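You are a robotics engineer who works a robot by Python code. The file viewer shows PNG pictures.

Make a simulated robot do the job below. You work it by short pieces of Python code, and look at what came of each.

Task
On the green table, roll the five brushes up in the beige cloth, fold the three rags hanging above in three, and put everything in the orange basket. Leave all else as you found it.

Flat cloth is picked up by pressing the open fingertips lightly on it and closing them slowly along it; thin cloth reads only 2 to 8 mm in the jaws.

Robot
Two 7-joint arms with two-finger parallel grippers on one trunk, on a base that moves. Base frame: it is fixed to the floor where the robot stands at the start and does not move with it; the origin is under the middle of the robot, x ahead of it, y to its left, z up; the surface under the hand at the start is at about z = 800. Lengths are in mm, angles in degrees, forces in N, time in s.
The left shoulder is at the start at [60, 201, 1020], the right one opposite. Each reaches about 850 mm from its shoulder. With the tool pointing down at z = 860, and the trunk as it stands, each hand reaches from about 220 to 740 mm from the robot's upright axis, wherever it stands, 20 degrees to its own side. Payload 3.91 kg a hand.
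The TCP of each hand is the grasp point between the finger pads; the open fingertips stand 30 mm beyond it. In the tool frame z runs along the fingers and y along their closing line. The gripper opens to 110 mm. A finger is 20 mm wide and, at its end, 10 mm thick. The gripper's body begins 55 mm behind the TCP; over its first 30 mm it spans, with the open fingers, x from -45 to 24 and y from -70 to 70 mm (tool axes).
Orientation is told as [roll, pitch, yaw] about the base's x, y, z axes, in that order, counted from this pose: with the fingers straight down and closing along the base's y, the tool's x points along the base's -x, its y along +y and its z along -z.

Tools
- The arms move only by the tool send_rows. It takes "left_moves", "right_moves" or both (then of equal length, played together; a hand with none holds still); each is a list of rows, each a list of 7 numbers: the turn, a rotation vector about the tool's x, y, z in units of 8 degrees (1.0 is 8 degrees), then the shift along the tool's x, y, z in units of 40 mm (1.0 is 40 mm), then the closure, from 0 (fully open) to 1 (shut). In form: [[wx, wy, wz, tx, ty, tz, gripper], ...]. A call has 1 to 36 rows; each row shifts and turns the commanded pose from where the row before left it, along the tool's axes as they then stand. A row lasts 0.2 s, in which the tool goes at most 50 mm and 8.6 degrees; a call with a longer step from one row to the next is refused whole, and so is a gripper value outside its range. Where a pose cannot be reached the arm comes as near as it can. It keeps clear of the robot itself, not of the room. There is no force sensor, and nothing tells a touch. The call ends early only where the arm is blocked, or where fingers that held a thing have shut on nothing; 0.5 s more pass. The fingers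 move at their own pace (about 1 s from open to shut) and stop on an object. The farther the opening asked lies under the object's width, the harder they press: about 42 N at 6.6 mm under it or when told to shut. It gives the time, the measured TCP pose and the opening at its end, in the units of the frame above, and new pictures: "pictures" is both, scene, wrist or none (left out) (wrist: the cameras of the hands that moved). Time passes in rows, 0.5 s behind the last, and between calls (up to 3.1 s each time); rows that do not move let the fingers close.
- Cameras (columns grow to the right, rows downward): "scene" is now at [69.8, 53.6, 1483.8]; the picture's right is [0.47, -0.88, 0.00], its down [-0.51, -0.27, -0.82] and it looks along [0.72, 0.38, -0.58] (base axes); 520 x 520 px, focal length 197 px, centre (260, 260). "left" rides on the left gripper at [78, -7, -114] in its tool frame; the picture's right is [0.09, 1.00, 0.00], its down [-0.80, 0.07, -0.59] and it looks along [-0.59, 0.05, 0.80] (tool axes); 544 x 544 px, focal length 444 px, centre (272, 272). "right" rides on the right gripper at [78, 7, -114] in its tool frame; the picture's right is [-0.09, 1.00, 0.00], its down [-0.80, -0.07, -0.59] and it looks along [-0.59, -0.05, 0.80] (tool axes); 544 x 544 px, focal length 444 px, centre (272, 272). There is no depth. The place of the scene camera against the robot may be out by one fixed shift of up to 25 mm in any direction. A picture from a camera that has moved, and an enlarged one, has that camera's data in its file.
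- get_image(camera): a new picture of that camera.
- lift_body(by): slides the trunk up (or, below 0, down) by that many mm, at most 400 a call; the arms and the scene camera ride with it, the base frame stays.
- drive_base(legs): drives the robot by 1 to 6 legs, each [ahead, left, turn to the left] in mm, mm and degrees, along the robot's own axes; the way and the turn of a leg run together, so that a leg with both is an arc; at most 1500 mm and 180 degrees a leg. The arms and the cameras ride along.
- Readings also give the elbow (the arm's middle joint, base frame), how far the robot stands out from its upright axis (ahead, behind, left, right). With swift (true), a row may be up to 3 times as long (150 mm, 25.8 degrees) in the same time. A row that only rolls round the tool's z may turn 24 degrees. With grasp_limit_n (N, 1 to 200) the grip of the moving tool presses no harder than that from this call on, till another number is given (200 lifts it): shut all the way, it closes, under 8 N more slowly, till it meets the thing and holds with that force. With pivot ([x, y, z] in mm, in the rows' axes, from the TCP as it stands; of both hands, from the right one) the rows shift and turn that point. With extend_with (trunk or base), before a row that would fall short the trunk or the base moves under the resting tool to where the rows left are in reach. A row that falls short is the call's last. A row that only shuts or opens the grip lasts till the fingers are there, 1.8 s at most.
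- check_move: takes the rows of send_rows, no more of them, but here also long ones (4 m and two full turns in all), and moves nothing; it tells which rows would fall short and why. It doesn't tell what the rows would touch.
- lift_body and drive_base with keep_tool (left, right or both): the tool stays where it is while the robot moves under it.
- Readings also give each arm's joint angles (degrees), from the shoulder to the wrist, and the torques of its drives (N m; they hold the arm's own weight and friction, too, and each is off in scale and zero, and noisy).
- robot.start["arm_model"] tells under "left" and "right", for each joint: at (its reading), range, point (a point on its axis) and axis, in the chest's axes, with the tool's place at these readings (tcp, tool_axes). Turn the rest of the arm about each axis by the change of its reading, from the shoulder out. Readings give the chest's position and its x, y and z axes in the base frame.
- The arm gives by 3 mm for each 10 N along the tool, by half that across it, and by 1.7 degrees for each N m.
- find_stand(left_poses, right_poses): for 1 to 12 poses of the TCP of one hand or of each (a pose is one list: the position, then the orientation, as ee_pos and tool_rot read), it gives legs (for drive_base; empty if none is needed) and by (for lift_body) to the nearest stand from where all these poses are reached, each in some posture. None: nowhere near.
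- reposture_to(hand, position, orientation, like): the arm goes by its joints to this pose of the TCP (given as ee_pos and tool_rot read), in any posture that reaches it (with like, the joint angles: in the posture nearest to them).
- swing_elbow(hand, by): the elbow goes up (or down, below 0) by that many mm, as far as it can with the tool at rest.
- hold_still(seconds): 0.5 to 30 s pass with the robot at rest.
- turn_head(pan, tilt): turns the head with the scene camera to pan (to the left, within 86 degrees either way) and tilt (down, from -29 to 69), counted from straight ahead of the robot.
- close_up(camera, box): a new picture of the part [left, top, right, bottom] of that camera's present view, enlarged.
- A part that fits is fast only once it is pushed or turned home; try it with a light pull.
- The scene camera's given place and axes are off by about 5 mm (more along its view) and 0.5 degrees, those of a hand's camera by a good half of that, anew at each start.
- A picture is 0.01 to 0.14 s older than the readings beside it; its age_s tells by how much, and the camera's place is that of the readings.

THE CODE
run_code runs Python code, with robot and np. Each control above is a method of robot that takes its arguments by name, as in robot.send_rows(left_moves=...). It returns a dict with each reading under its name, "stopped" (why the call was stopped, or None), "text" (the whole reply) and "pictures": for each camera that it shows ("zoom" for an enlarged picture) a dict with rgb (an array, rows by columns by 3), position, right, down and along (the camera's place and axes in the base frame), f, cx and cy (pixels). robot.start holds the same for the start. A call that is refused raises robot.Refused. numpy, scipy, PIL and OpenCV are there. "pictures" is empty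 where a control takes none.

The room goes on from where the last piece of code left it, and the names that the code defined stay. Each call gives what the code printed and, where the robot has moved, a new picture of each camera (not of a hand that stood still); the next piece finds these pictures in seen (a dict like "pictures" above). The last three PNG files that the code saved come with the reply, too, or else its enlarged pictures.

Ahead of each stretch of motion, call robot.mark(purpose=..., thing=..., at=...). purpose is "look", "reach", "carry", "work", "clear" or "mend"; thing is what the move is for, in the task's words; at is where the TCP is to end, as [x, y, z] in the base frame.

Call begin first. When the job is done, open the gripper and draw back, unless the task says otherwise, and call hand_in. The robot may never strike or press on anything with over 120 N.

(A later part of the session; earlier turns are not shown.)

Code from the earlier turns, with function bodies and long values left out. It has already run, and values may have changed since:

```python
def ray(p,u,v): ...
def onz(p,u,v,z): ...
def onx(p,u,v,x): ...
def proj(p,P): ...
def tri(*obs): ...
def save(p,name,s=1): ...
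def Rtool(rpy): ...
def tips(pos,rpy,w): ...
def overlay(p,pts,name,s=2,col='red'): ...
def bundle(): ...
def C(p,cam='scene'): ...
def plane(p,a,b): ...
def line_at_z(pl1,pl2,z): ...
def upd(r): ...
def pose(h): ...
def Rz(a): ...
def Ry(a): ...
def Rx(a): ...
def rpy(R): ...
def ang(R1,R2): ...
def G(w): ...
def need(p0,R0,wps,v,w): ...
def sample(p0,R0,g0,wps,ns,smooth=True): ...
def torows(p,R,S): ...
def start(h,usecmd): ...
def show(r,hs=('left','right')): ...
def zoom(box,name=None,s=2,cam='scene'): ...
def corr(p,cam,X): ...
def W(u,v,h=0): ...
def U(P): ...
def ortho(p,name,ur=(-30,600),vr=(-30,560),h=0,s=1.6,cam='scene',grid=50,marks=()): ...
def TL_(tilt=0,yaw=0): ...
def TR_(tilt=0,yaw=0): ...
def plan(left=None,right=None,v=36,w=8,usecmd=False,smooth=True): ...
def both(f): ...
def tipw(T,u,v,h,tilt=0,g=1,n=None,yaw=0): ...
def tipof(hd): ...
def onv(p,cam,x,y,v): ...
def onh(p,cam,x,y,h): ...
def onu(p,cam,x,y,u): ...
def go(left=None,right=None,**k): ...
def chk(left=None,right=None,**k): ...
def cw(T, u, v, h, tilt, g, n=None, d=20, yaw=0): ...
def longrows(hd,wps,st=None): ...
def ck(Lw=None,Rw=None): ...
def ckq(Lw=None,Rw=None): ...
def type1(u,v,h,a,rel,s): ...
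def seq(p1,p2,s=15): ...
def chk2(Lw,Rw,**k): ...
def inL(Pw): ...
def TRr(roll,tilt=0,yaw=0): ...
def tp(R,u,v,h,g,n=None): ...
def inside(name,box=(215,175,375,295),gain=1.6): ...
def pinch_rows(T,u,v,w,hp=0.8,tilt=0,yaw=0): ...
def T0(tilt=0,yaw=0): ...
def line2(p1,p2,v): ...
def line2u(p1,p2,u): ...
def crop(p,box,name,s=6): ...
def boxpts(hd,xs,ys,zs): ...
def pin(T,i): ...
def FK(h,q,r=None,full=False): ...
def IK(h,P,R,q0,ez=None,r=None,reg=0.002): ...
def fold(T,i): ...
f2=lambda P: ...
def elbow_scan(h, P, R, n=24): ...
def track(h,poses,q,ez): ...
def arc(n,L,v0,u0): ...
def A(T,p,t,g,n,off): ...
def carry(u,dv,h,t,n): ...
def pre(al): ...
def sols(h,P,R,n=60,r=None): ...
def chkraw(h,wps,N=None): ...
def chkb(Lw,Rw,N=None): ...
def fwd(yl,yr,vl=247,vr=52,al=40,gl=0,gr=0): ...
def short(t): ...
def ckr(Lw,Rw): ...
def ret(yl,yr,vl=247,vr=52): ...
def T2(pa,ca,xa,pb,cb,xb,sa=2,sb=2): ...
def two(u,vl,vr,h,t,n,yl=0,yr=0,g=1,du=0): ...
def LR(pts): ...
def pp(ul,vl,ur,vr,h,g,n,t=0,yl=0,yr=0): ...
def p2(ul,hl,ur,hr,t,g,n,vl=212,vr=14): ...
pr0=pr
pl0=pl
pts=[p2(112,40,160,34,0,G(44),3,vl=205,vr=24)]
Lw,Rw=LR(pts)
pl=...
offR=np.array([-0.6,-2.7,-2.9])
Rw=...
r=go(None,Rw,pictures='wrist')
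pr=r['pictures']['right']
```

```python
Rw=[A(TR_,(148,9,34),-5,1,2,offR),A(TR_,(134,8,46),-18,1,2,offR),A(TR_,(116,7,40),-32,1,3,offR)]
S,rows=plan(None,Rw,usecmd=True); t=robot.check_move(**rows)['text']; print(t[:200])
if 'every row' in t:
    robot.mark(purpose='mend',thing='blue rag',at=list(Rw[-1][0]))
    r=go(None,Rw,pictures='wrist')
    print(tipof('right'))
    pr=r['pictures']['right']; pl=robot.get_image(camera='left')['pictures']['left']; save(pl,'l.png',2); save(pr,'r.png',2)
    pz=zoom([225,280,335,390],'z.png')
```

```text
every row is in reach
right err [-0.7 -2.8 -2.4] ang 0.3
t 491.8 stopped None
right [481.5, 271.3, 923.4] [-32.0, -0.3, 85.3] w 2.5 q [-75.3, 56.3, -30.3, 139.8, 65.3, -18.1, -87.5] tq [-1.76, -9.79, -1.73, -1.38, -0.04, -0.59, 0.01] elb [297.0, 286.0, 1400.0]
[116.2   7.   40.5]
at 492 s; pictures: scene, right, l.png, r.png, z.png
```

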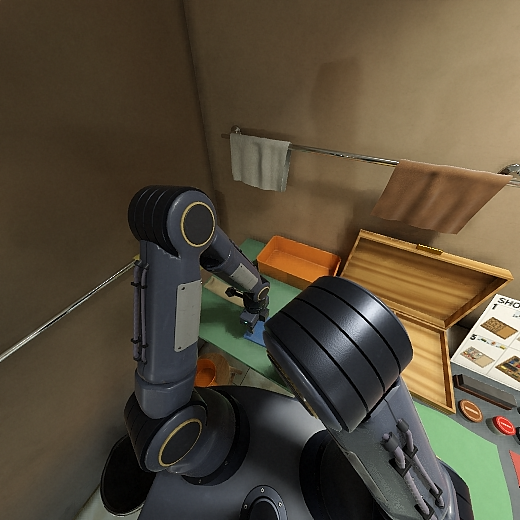

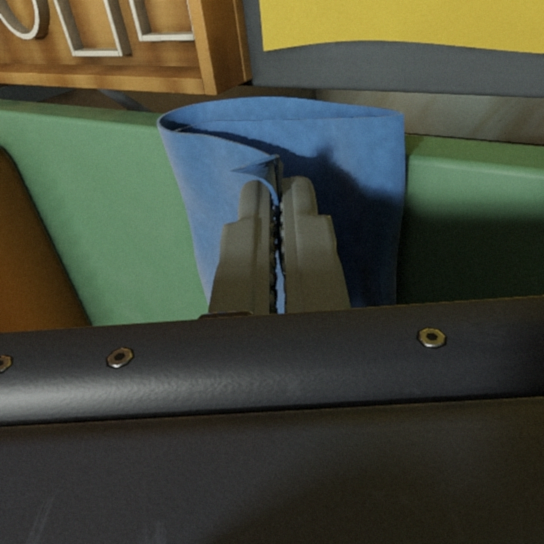

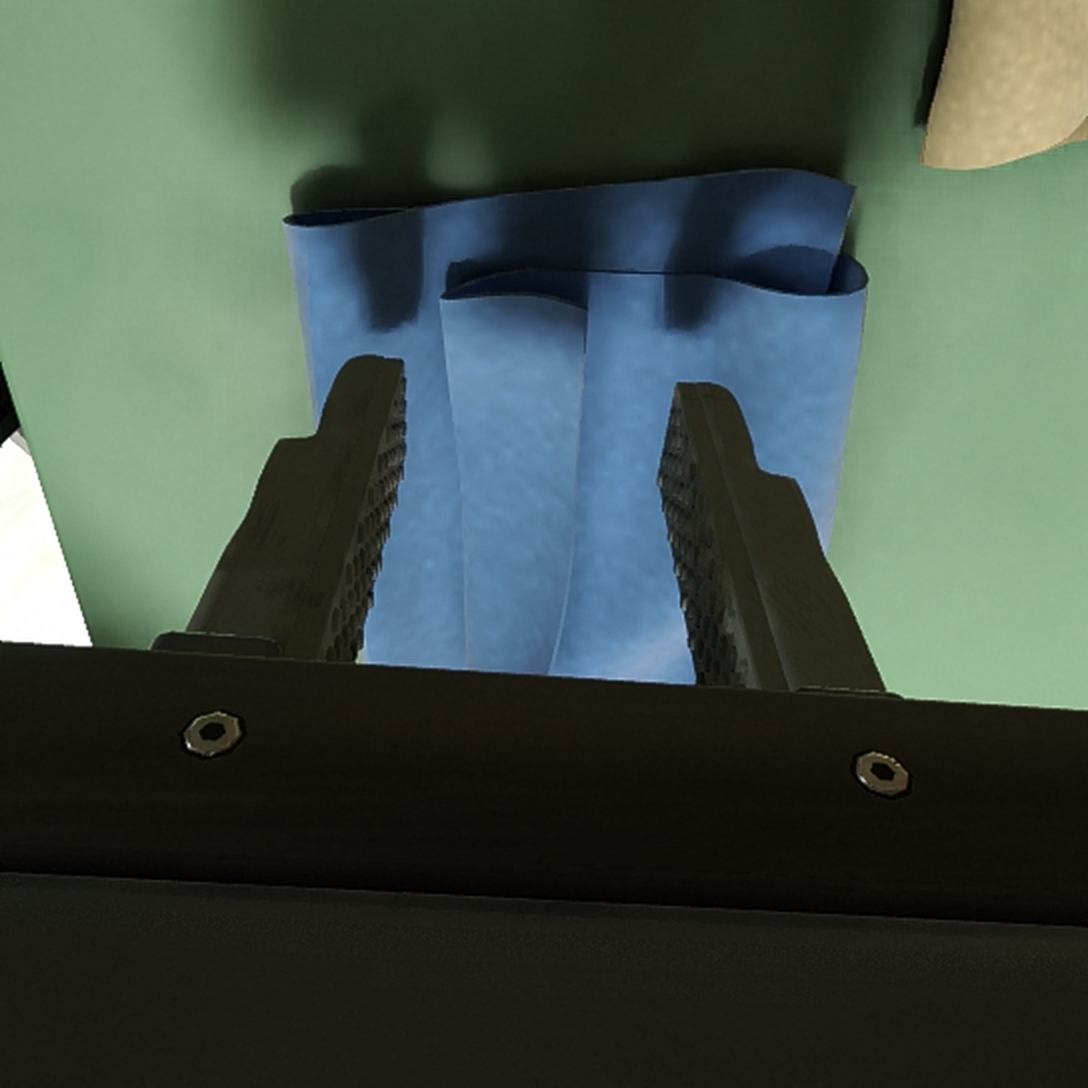

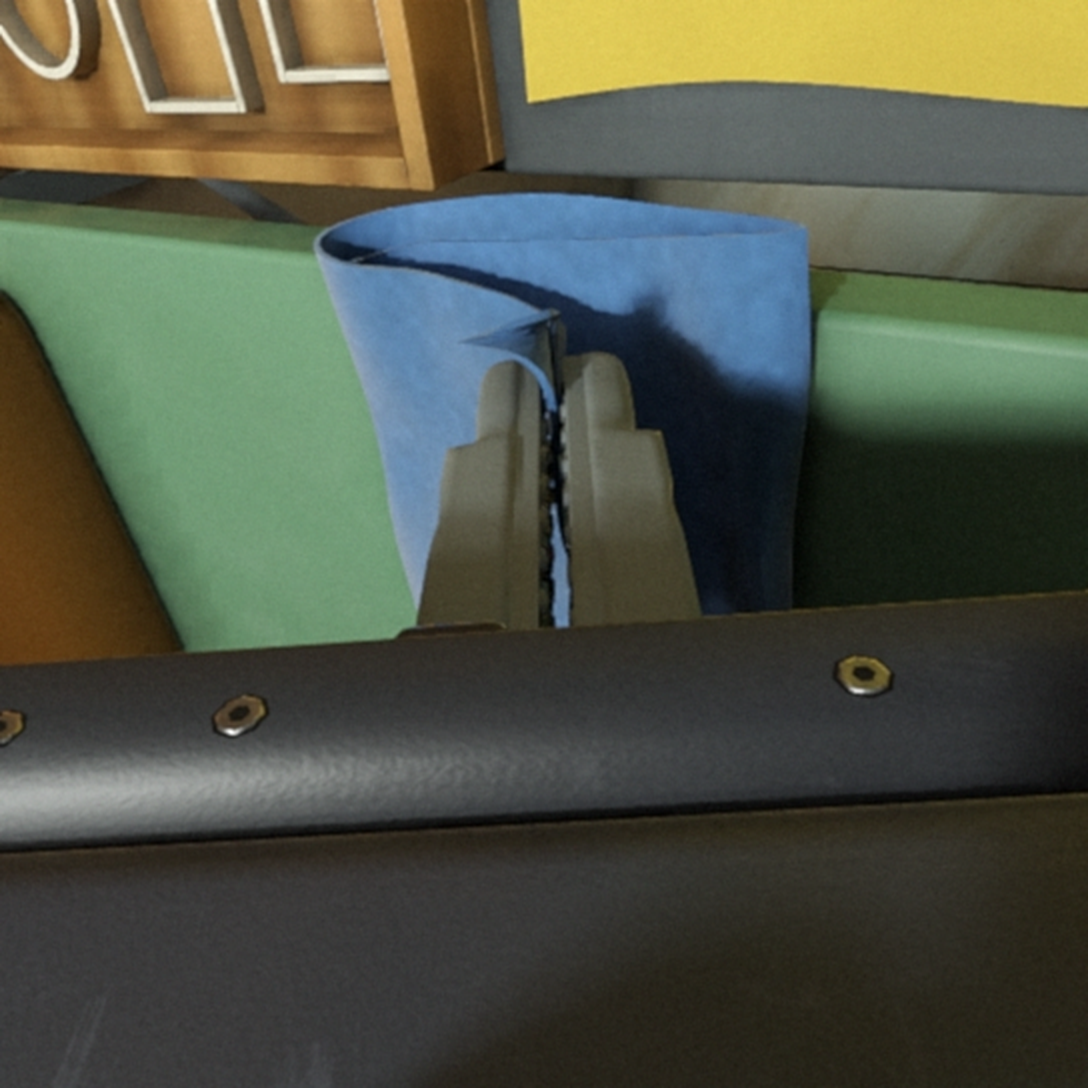

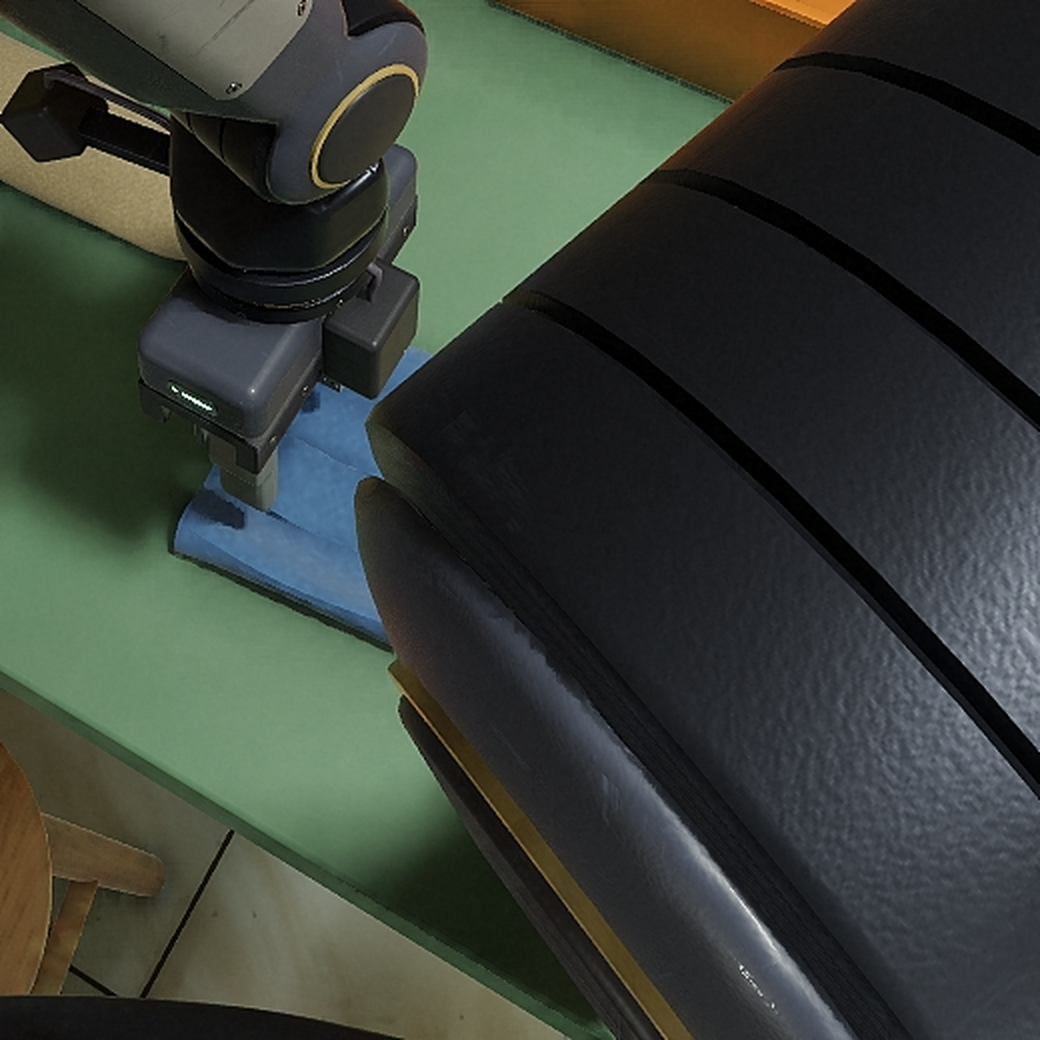

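```python
print('corner',np.round(onv(pl,'left',586/2,310/2,220),1),np.round(onv(pl,'left',442/2,297/2,218),1))
offL=np.array([2.2,-1.7,2.2])
# centre height so that the far (lower) fingertip runs at h=10
Lw=[A(TL_,(110,200,22),10,G(44),2,offL),A(TL_,(107,200,14.5),10,G(44),2,offL),A(TL_,(80,200,15.5),10,G(44),3,offL),A(TL_,(52,200,20),10,G(44),3,offL)]
S,rows=plan(Lw,None,usecmd=True); t=robot.check_move(**rows)['text']; print(t[:200])
if 'every row' in t:
    robot.mark(purpose='mend',thing='blue rag',at=list(Lw[-1][0]))
    r=go(Lw,None,pictures='wrist')
    print(tipof('left'))
    pl=r['pictures']['left']; pr=robot.get_image(camera='right')['pictures']['right']; save(pl,'l.png',2); save(pr,'r.png',2)
    pz=zoom([225,280,335,390],'z.png')
```

```text
corner [119.6 220.   22.4] [ 93.1 218.   17.2]
every row is in reach
left err [ 2.1 -2.1  2.8] ang 0.2
t 494.4 stopped None
left [454.1, 467.0, 907.6] [-10.2, -0.1, -94.6] w 44.6 q [-23.9, 41.5, -14.2, 124.7, -20.3, 31.1, -72.6] tq [-3.62, -9.54, 0.58, -2.04, 0.05, 0.3, -0.02] elb [389.0, 521.0, 1400.0]
[ 52.  199.7  20.6]
at 494 s; pictures: scene, left, l.png, r.png, z.png
```

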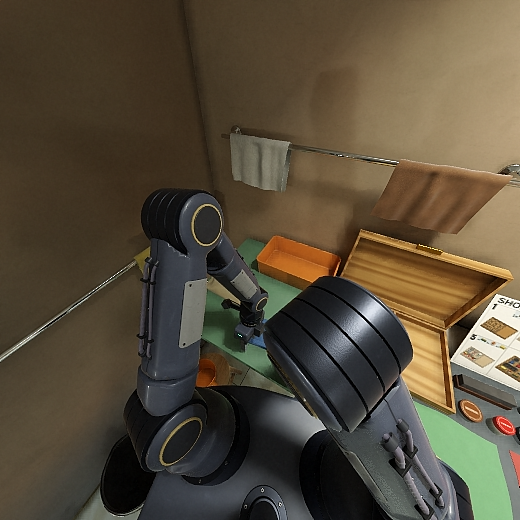

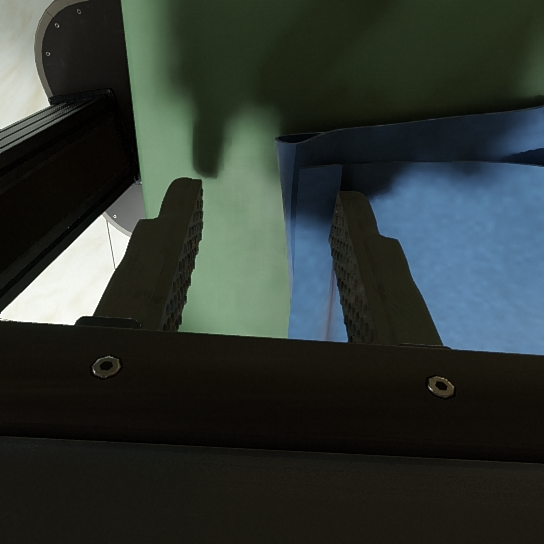

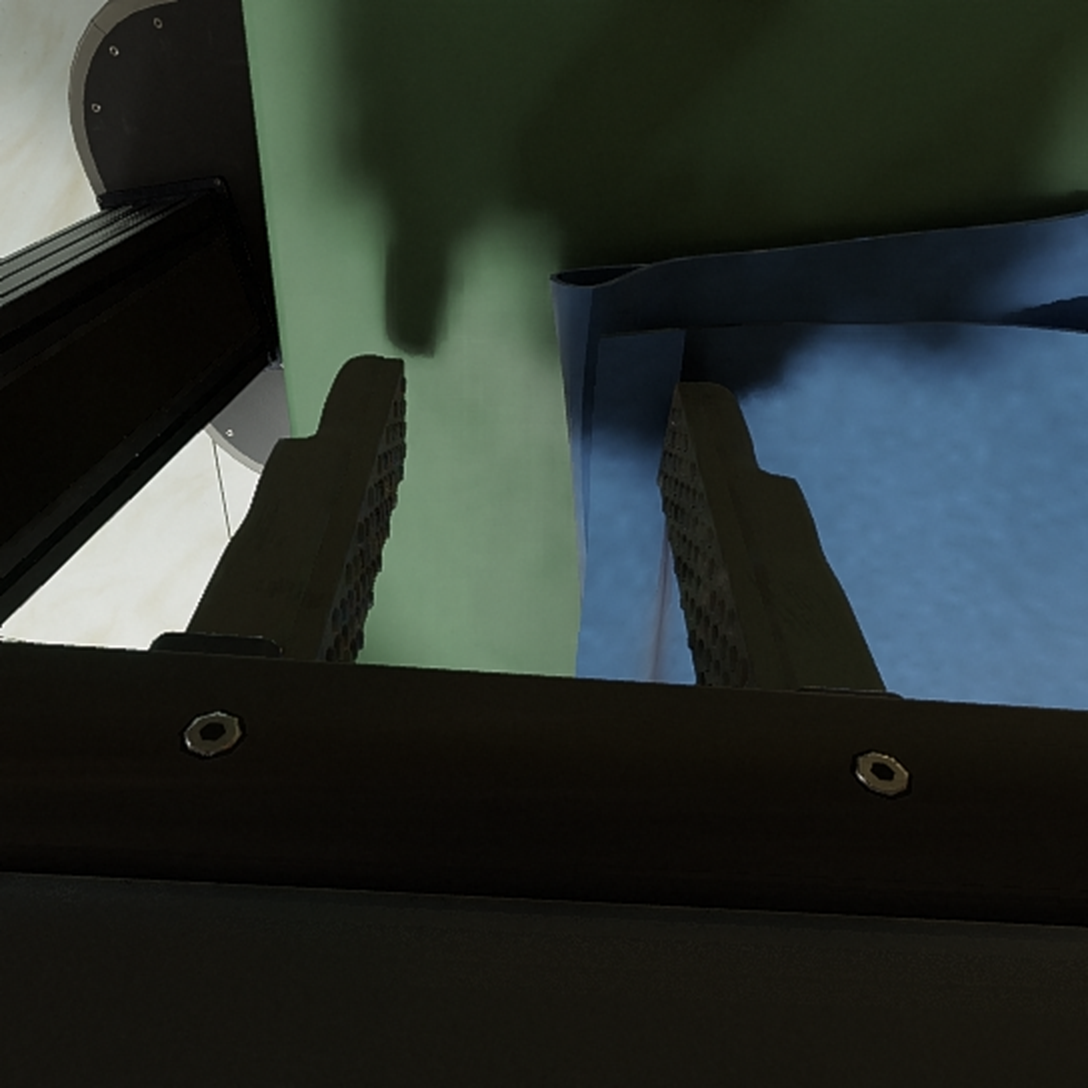

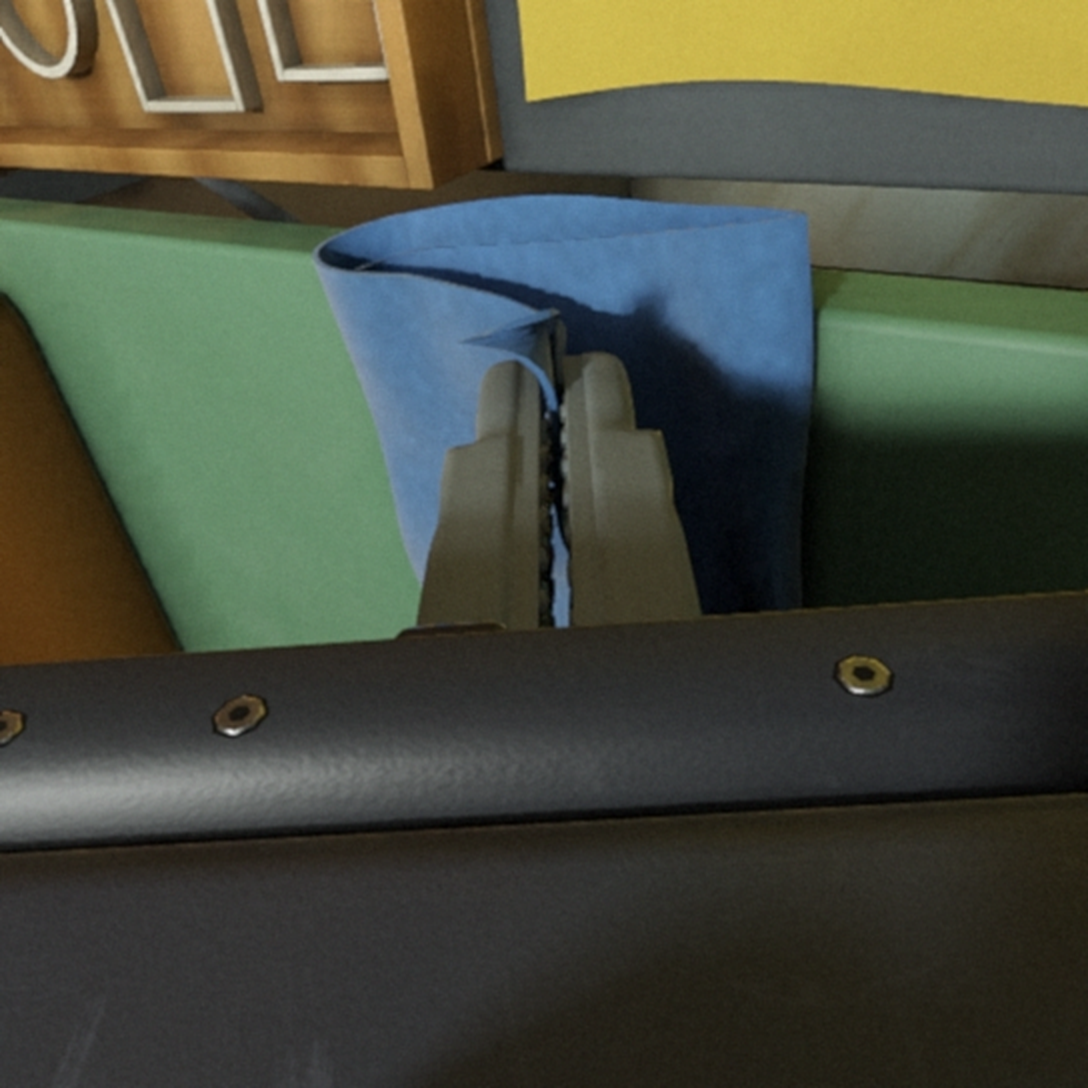

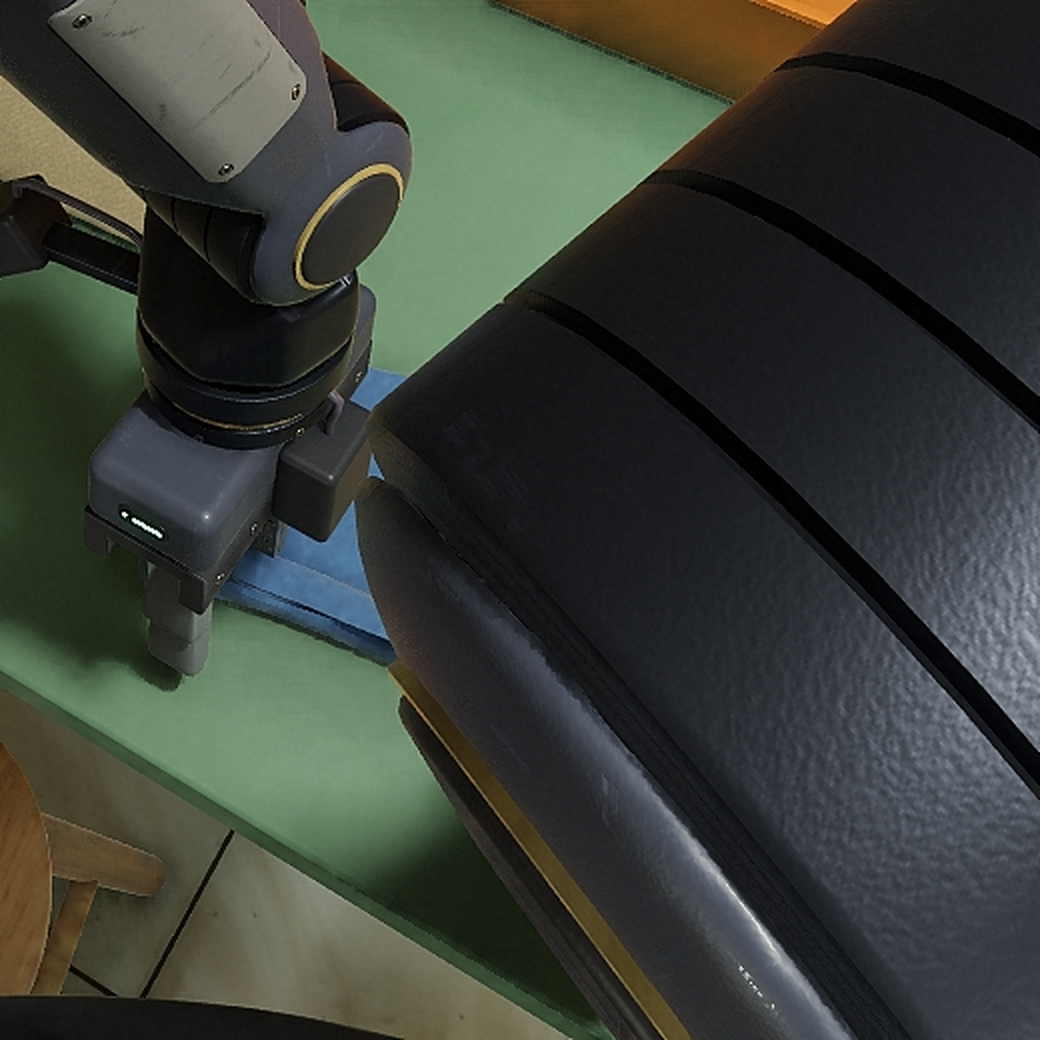

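```python
Lw=[A(TL_,(52,200,40),8,G(44),2,offL),A(TL_,(60,202,60),5,G(44),1,offL),A(TL_,(75,205,72),2,G(44),2,offL),A(TL_,(95,210,80),0,G(44),2,offL),A(TL_,(125,215,90),0,G(44),3,offL)]
Rw=[A(TR_,(103,7,22),-40,1,2,offR),A(TR_,(101,7,22),-42,G(16),1,offR),A(TR_,(99,7,22),-42,G(18),2,offR),A(TR_,(72,7,26),-28,G(20),2,offR),A(TR_,(105,12,85),-5,G(40),3,offR)]
if chk2(Lw,Rw):
    robot.mark(purpose='clear',thing='blue rag',at=list(Rw[-1][0]))
    r=go(Lw,Rw,pictures='wrist')
    print(tipof('left'),tipof('right'))
    pl=r['pictures']['left'];pr=r['pictures']['right']; save(pl,'l.png',2); save(pr,'r.png',2)
    pz=zoom([225,280,335,390],'z.png')
```

```text
10 right hand would fall short: row 6, 7 (row 6: the arm would meet the robot's body; short by 11.0 mm and 7.0 degrees; another posture of the arm reaches the last pose; with extend_with the robot looks for a place from which the rows are in reach)
at 494 s; pictures: scene
```

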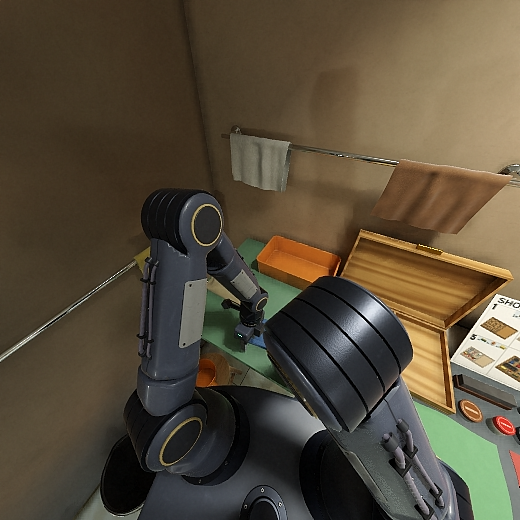

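```python
Rw=[A(TR_,(103,7,20),-32,1,2,offR),A(TR_,(101,7,20),-31,G(16),1,offR),A(TR_,(99,7,20),-28,G(18),2,offR),A(TR_,(72,7,22),-12,G(20),2,offR),A(TR_,(105,12,85),0,G(40),3,offR)]
if chk2(Lw,Rw):
    robot.mark(purpose='clear',thing='blue rag',at=list(Rw[-1][0]))
    r=go(Lw,Rw,pictures='wrist')
    print(tipof('left'),tipof('right'))
    pl=r['pictures']['left'];pr=r['pictures']['right']; save(pl,'l.png',2); save(pr,'r.png',2)
    pz=zoom([225,280,335,390],'z.png')
```

```text
10 every row is in reach
left err [ 2.7 -2.3  2.4] ang 0.6
right err [ 0.1 -2.8 -2. ] ang 0.4
t 496.9 stopped None
left [523.5, 476.4, 977.7] [-0.6, -0.1, -94.6] w 44.6 q [-24.4, 31.4, -12.9, 117.0, -20.5, 39.3, -75.4] tq [-4.11, -9.8, 0.8, -3.93, -0.06, -0.1, 0.03] elb [340.0, 541.0, 1427.0]
right [487.5, 275.9, 973.4] [-0.1, -0.3, 85.6] w 40.5 q [-79.2, 53.2, -61.3, 125.9, 43.4, 41.4, -85.4] tq [-1.76, -9.27, -2.29, -3.36, 0.08, -0.09, -0.09] elb [278.0, 272.0, 1412.0]
[125.4 214.6  90.2] [105.9  12.1  85.9]
at 497 s; pictures: scene, right, left, l.png, r.png, z.png
```

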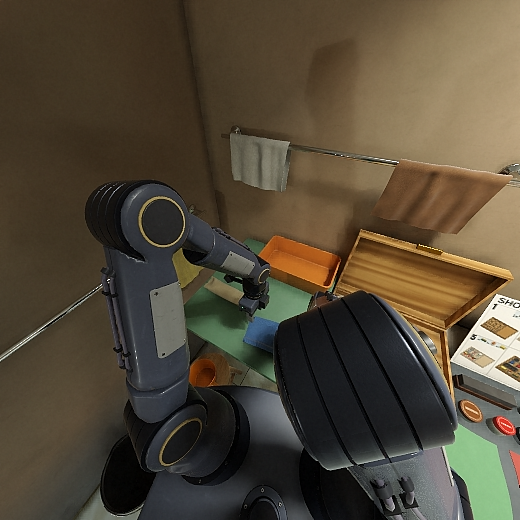

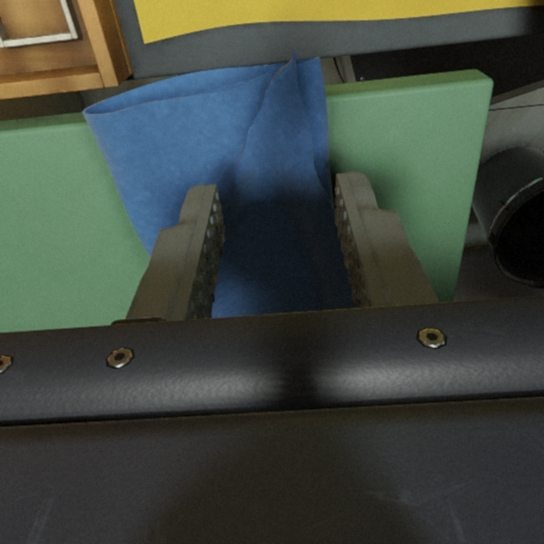

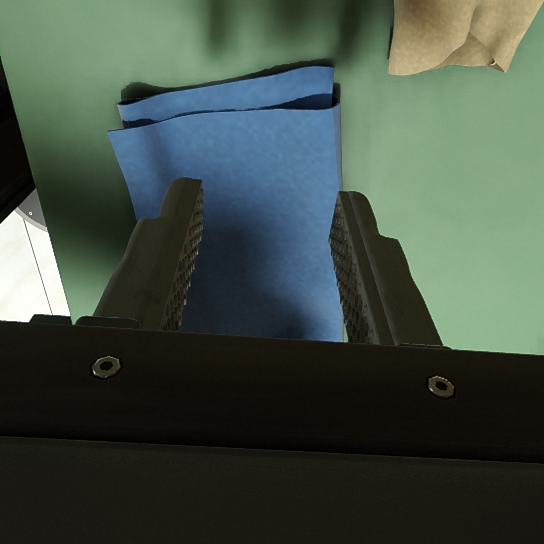

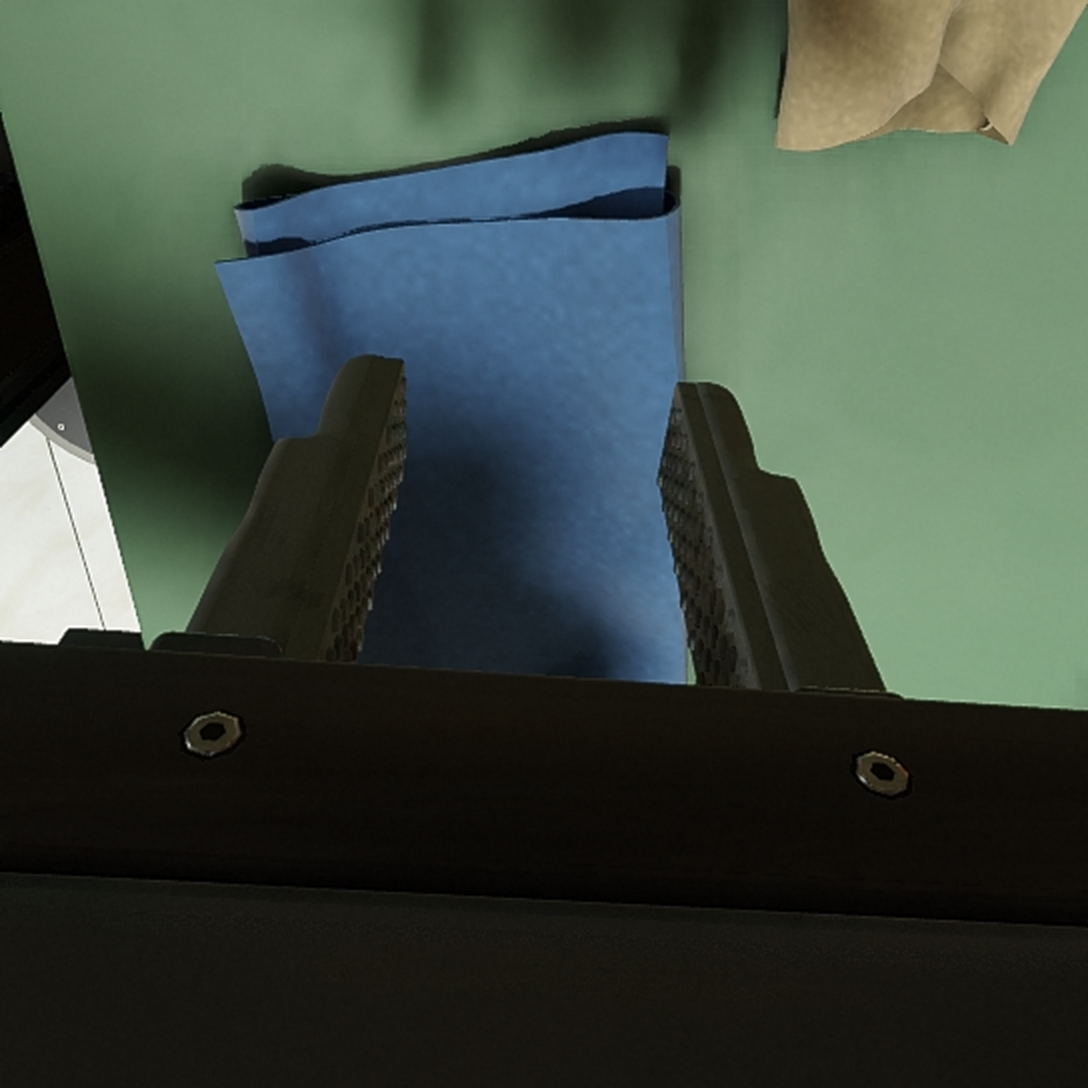

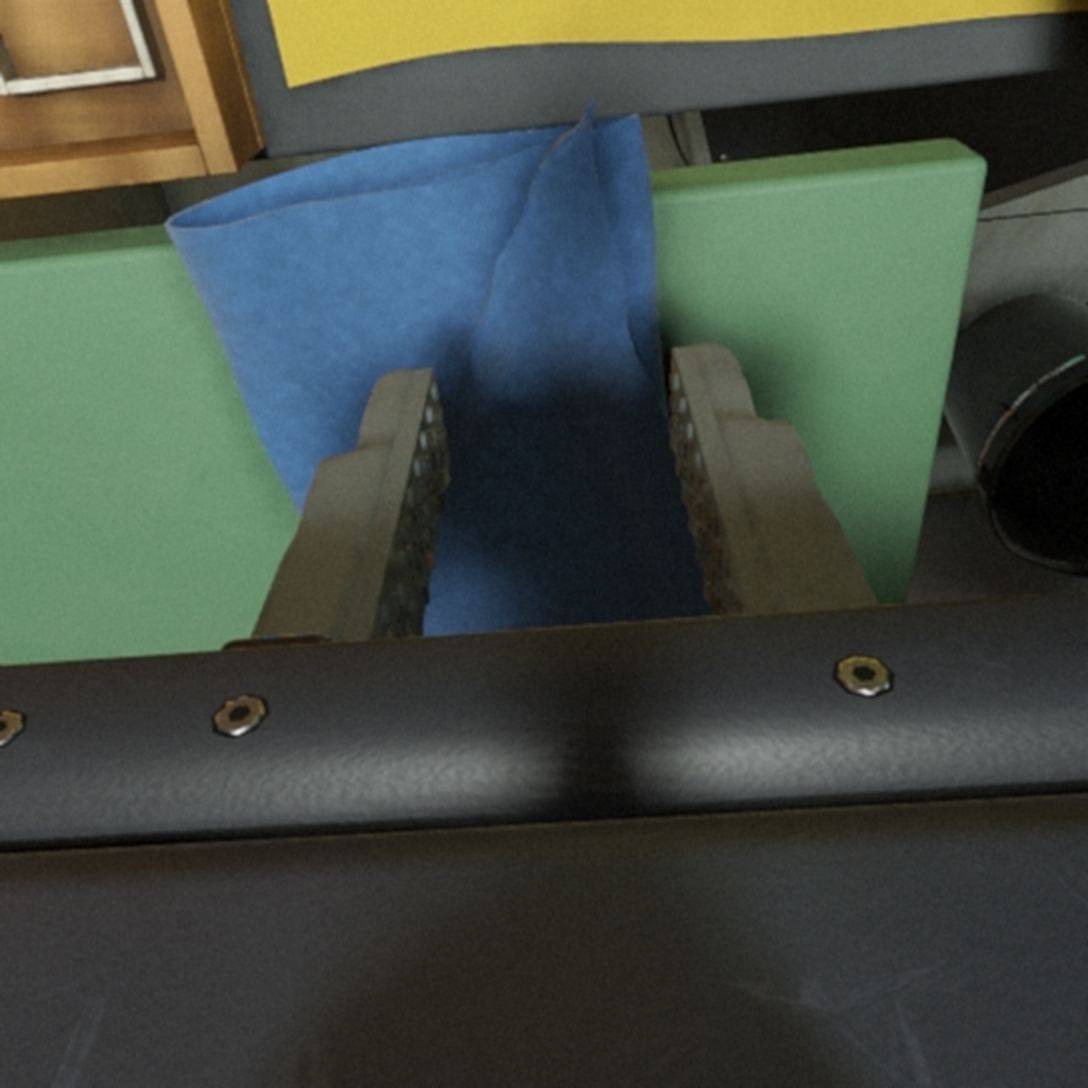

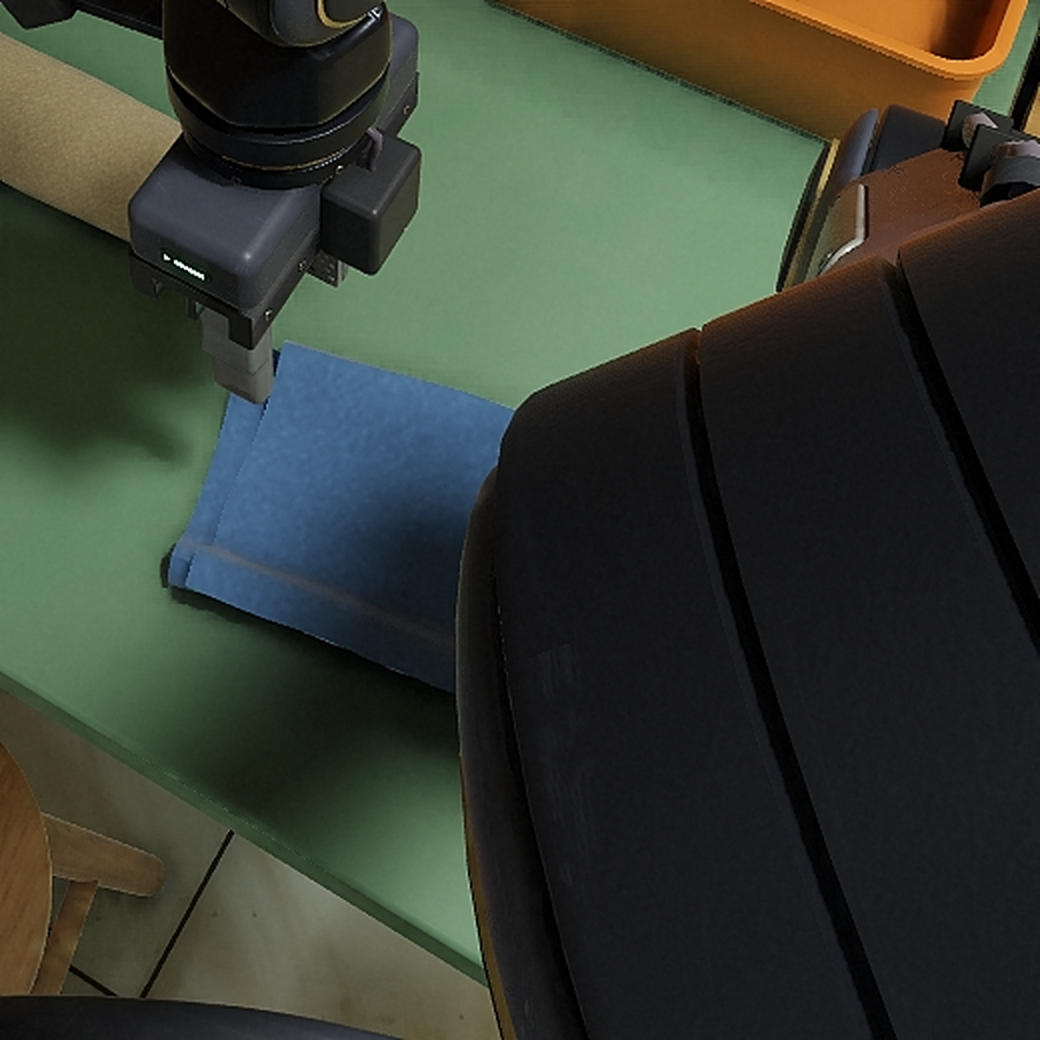

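```python
zr=zoom([170,30,370,230],'zr.png',cam='right')
for p in [(167,225),(305,510),(640,115),(662,400),(590,105),(480,330),(630,330)]:
    print('R',p,np.round(onh(pr,'right',p[0]/2,p[1]/2,8),1))
for p in [(235,210),(216,263),(668,135),(680,205),(685,680),(272,440)]:
    print('L',p,np.round(onh(pl,'left',p[0]/2,p[1]/2,8),1))
```

```text
R (167, 225) [198.3  -4.9   8. ]
R (305, 510) [185.9  80.8   8. ]
R (640, 115) [ 83.  -19.2   8. ]
R (662, 400) [78.7 53.6  8. ]
R (590, 105) [ 94.2 -22.3   8. ]
R (480, 330) [126.   28.8   8. ]
R (630, 330) [86.8 32.3  8. ]
L (235, 210) [ 50.8 221.1   8. ]
L (216, 263) [ 44.5 207.6   8. ]
L (668, 135) [151.6 247.1   8. ]
L (680, 205) [157.1 232.1   8. ]
L (685, 680) [187.4  74.8   8. ]
L (272, 440) [ 53.7 157.6   8. ]
at 497 s; pictures: zr.png
```

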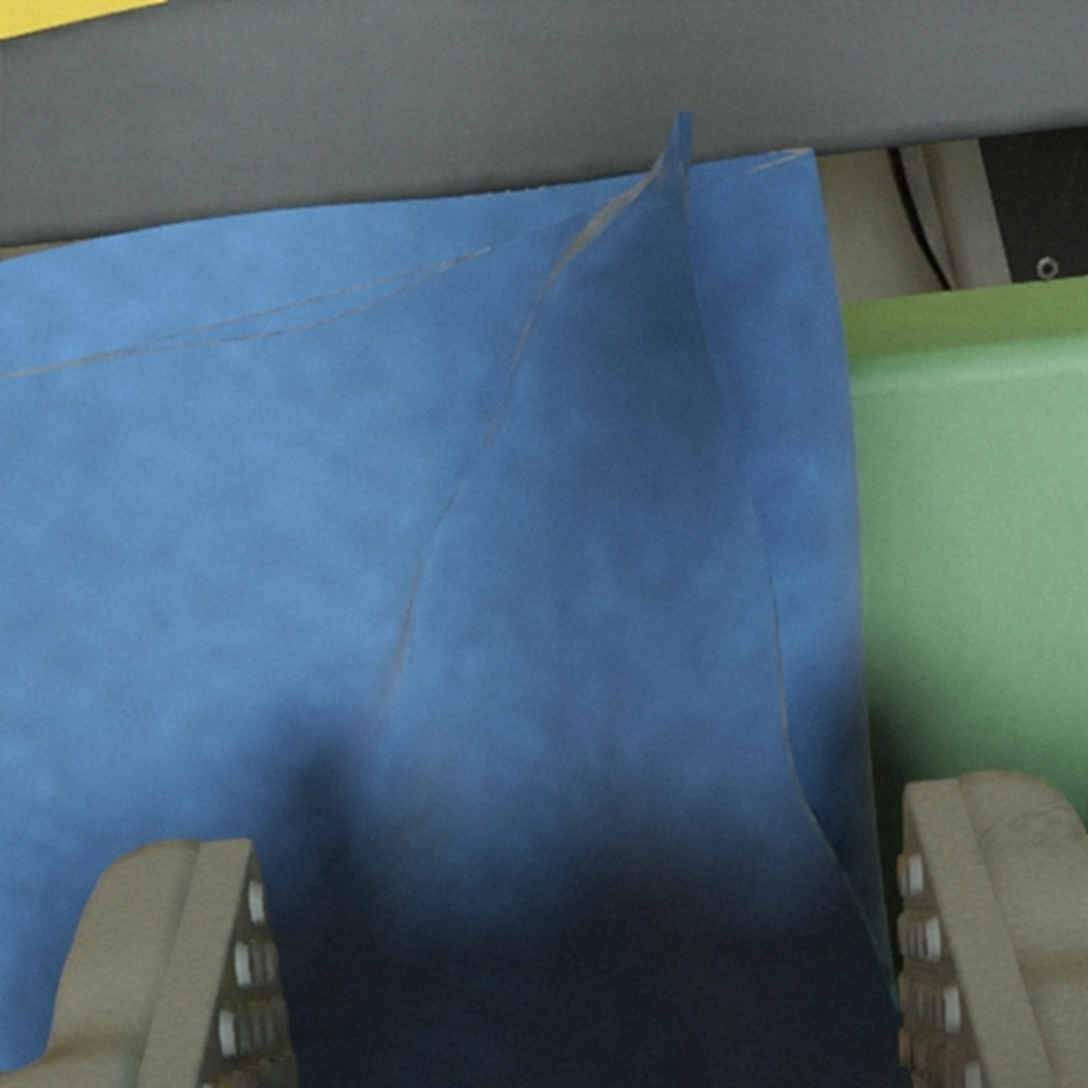

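```python
offL=np.array([3.2,-1.8,0.6]); offR=np.array([0,-4,-2])
def fwdB(yl,yr,gl=0,gr=0):
    return [two(270,120,-85,210,-45,None,yl,yr,G(40)),two(415,10,-195,290,-95,None,yl,yr,G(40)),two(466,-25,-228,320,-130,None,gl,gr,G(40)),two(508,-26,-229,376,-130,None,gl,gr,G(40))]
def retB(yl,yr):
    return [two(420,-20,-224,412,-102,3,yl,yr),two(255,20,-186,465,-55,5,yl,yr),two(335,242,27,360,-30,5),two(228,242,27,240,-10,3)]
for yl,yr in [(-15,0),(-25,0),(-35,0),(-45,0),(-25,-15),(-35,-15),(-25,15),(0,0)]:
    a=fwdB(yl,yr,-10,0); b=retB(yl,yr)
    print(yl,yr,ckr(*LR(a)),'|',short(chkb(*LR(a+b),[6,6,5,2,4,5,5,3])))
```

```text
-15 0 (20, 'every row is in reach') | every row is in reach
-25 0 (21, 'every row is in reach') | every row is in reach
-35 0 (23, 'every row is in reach') | every row is in reach
-45 0 (24, 'every row is in reach') | every row is in reach
-25 -15 (21, 'every row is in reach') | right hand : row 34 (row 34: the arm would meet the other arm; short by 13.0 mm and 3.0 degrees; another
-35 -15 (23, 'every row is in reach') | every row is in reach
-25 15 (21, 'every row is in reach') | every row is in reach
0 0 (20, 'every row is in reach') | left hand : row 27, 28, 29, 30, 31, 32, 33, 34, 35, 36 (row 27: joint 7 at its end (1 is at the shoulder
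at 497 s; pictures: scene
```

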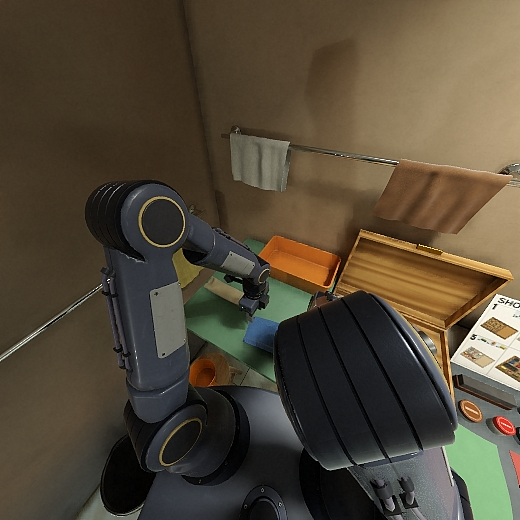

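```python
a=fwdB(-25,5,-6,0)[:3]; Lw,Rw=LR(a)
if chk2(Lw,Rw):
    robot.mark(purpose='reach',thing='brown rag',at=list(Lw[-1][0]))
    r=go(Lw,Rw,pictures='wrist')
    print(tipof('left'),tipof('right'))
    pl=r['pictures']['left'];pr=r['pictures']['right']; save(pl,'l.png',2); save(pr,'r.png',2)
    pz=zoom([360,140,520,300],'z.png')
```

```text
19 every row is in reach
left err [ 4.4 -2.1 -0.2] ang 0.4
right err [ 0.7 -4.8 -5.1] ang 0.4
t 501.9 stopped None
left [822.3, 214.4, 1157.4] [129.6, -0.1, -100.6] w 41.6 q [-30.8, 80.4, 2.2, 67.1, -3.4, -87.7, -112.1] tq [-5.68, -18.88, 1.79, -5.44, -0.33, -0.77, -0.02] elb [495.0, 395.0, 1243.0]
right [805.3, 8.9, 1155.1] [-130.0, -0.4, 85.6] w 40.5 q [-6.2, 58.2, -41.0, 103.3, 9.6, -109.4, -74.7] tq [-5.51, -14.83, -1.84, -3.65, 0.21, -0.92, -0.04] elb [548.0, 106.0, 1309.0]
[467.5 -24.9 319. ] [ 467.1 -228.8  316.9]
at 502 s; pictures: scene, right, left, l.png, r.png, z.png
```

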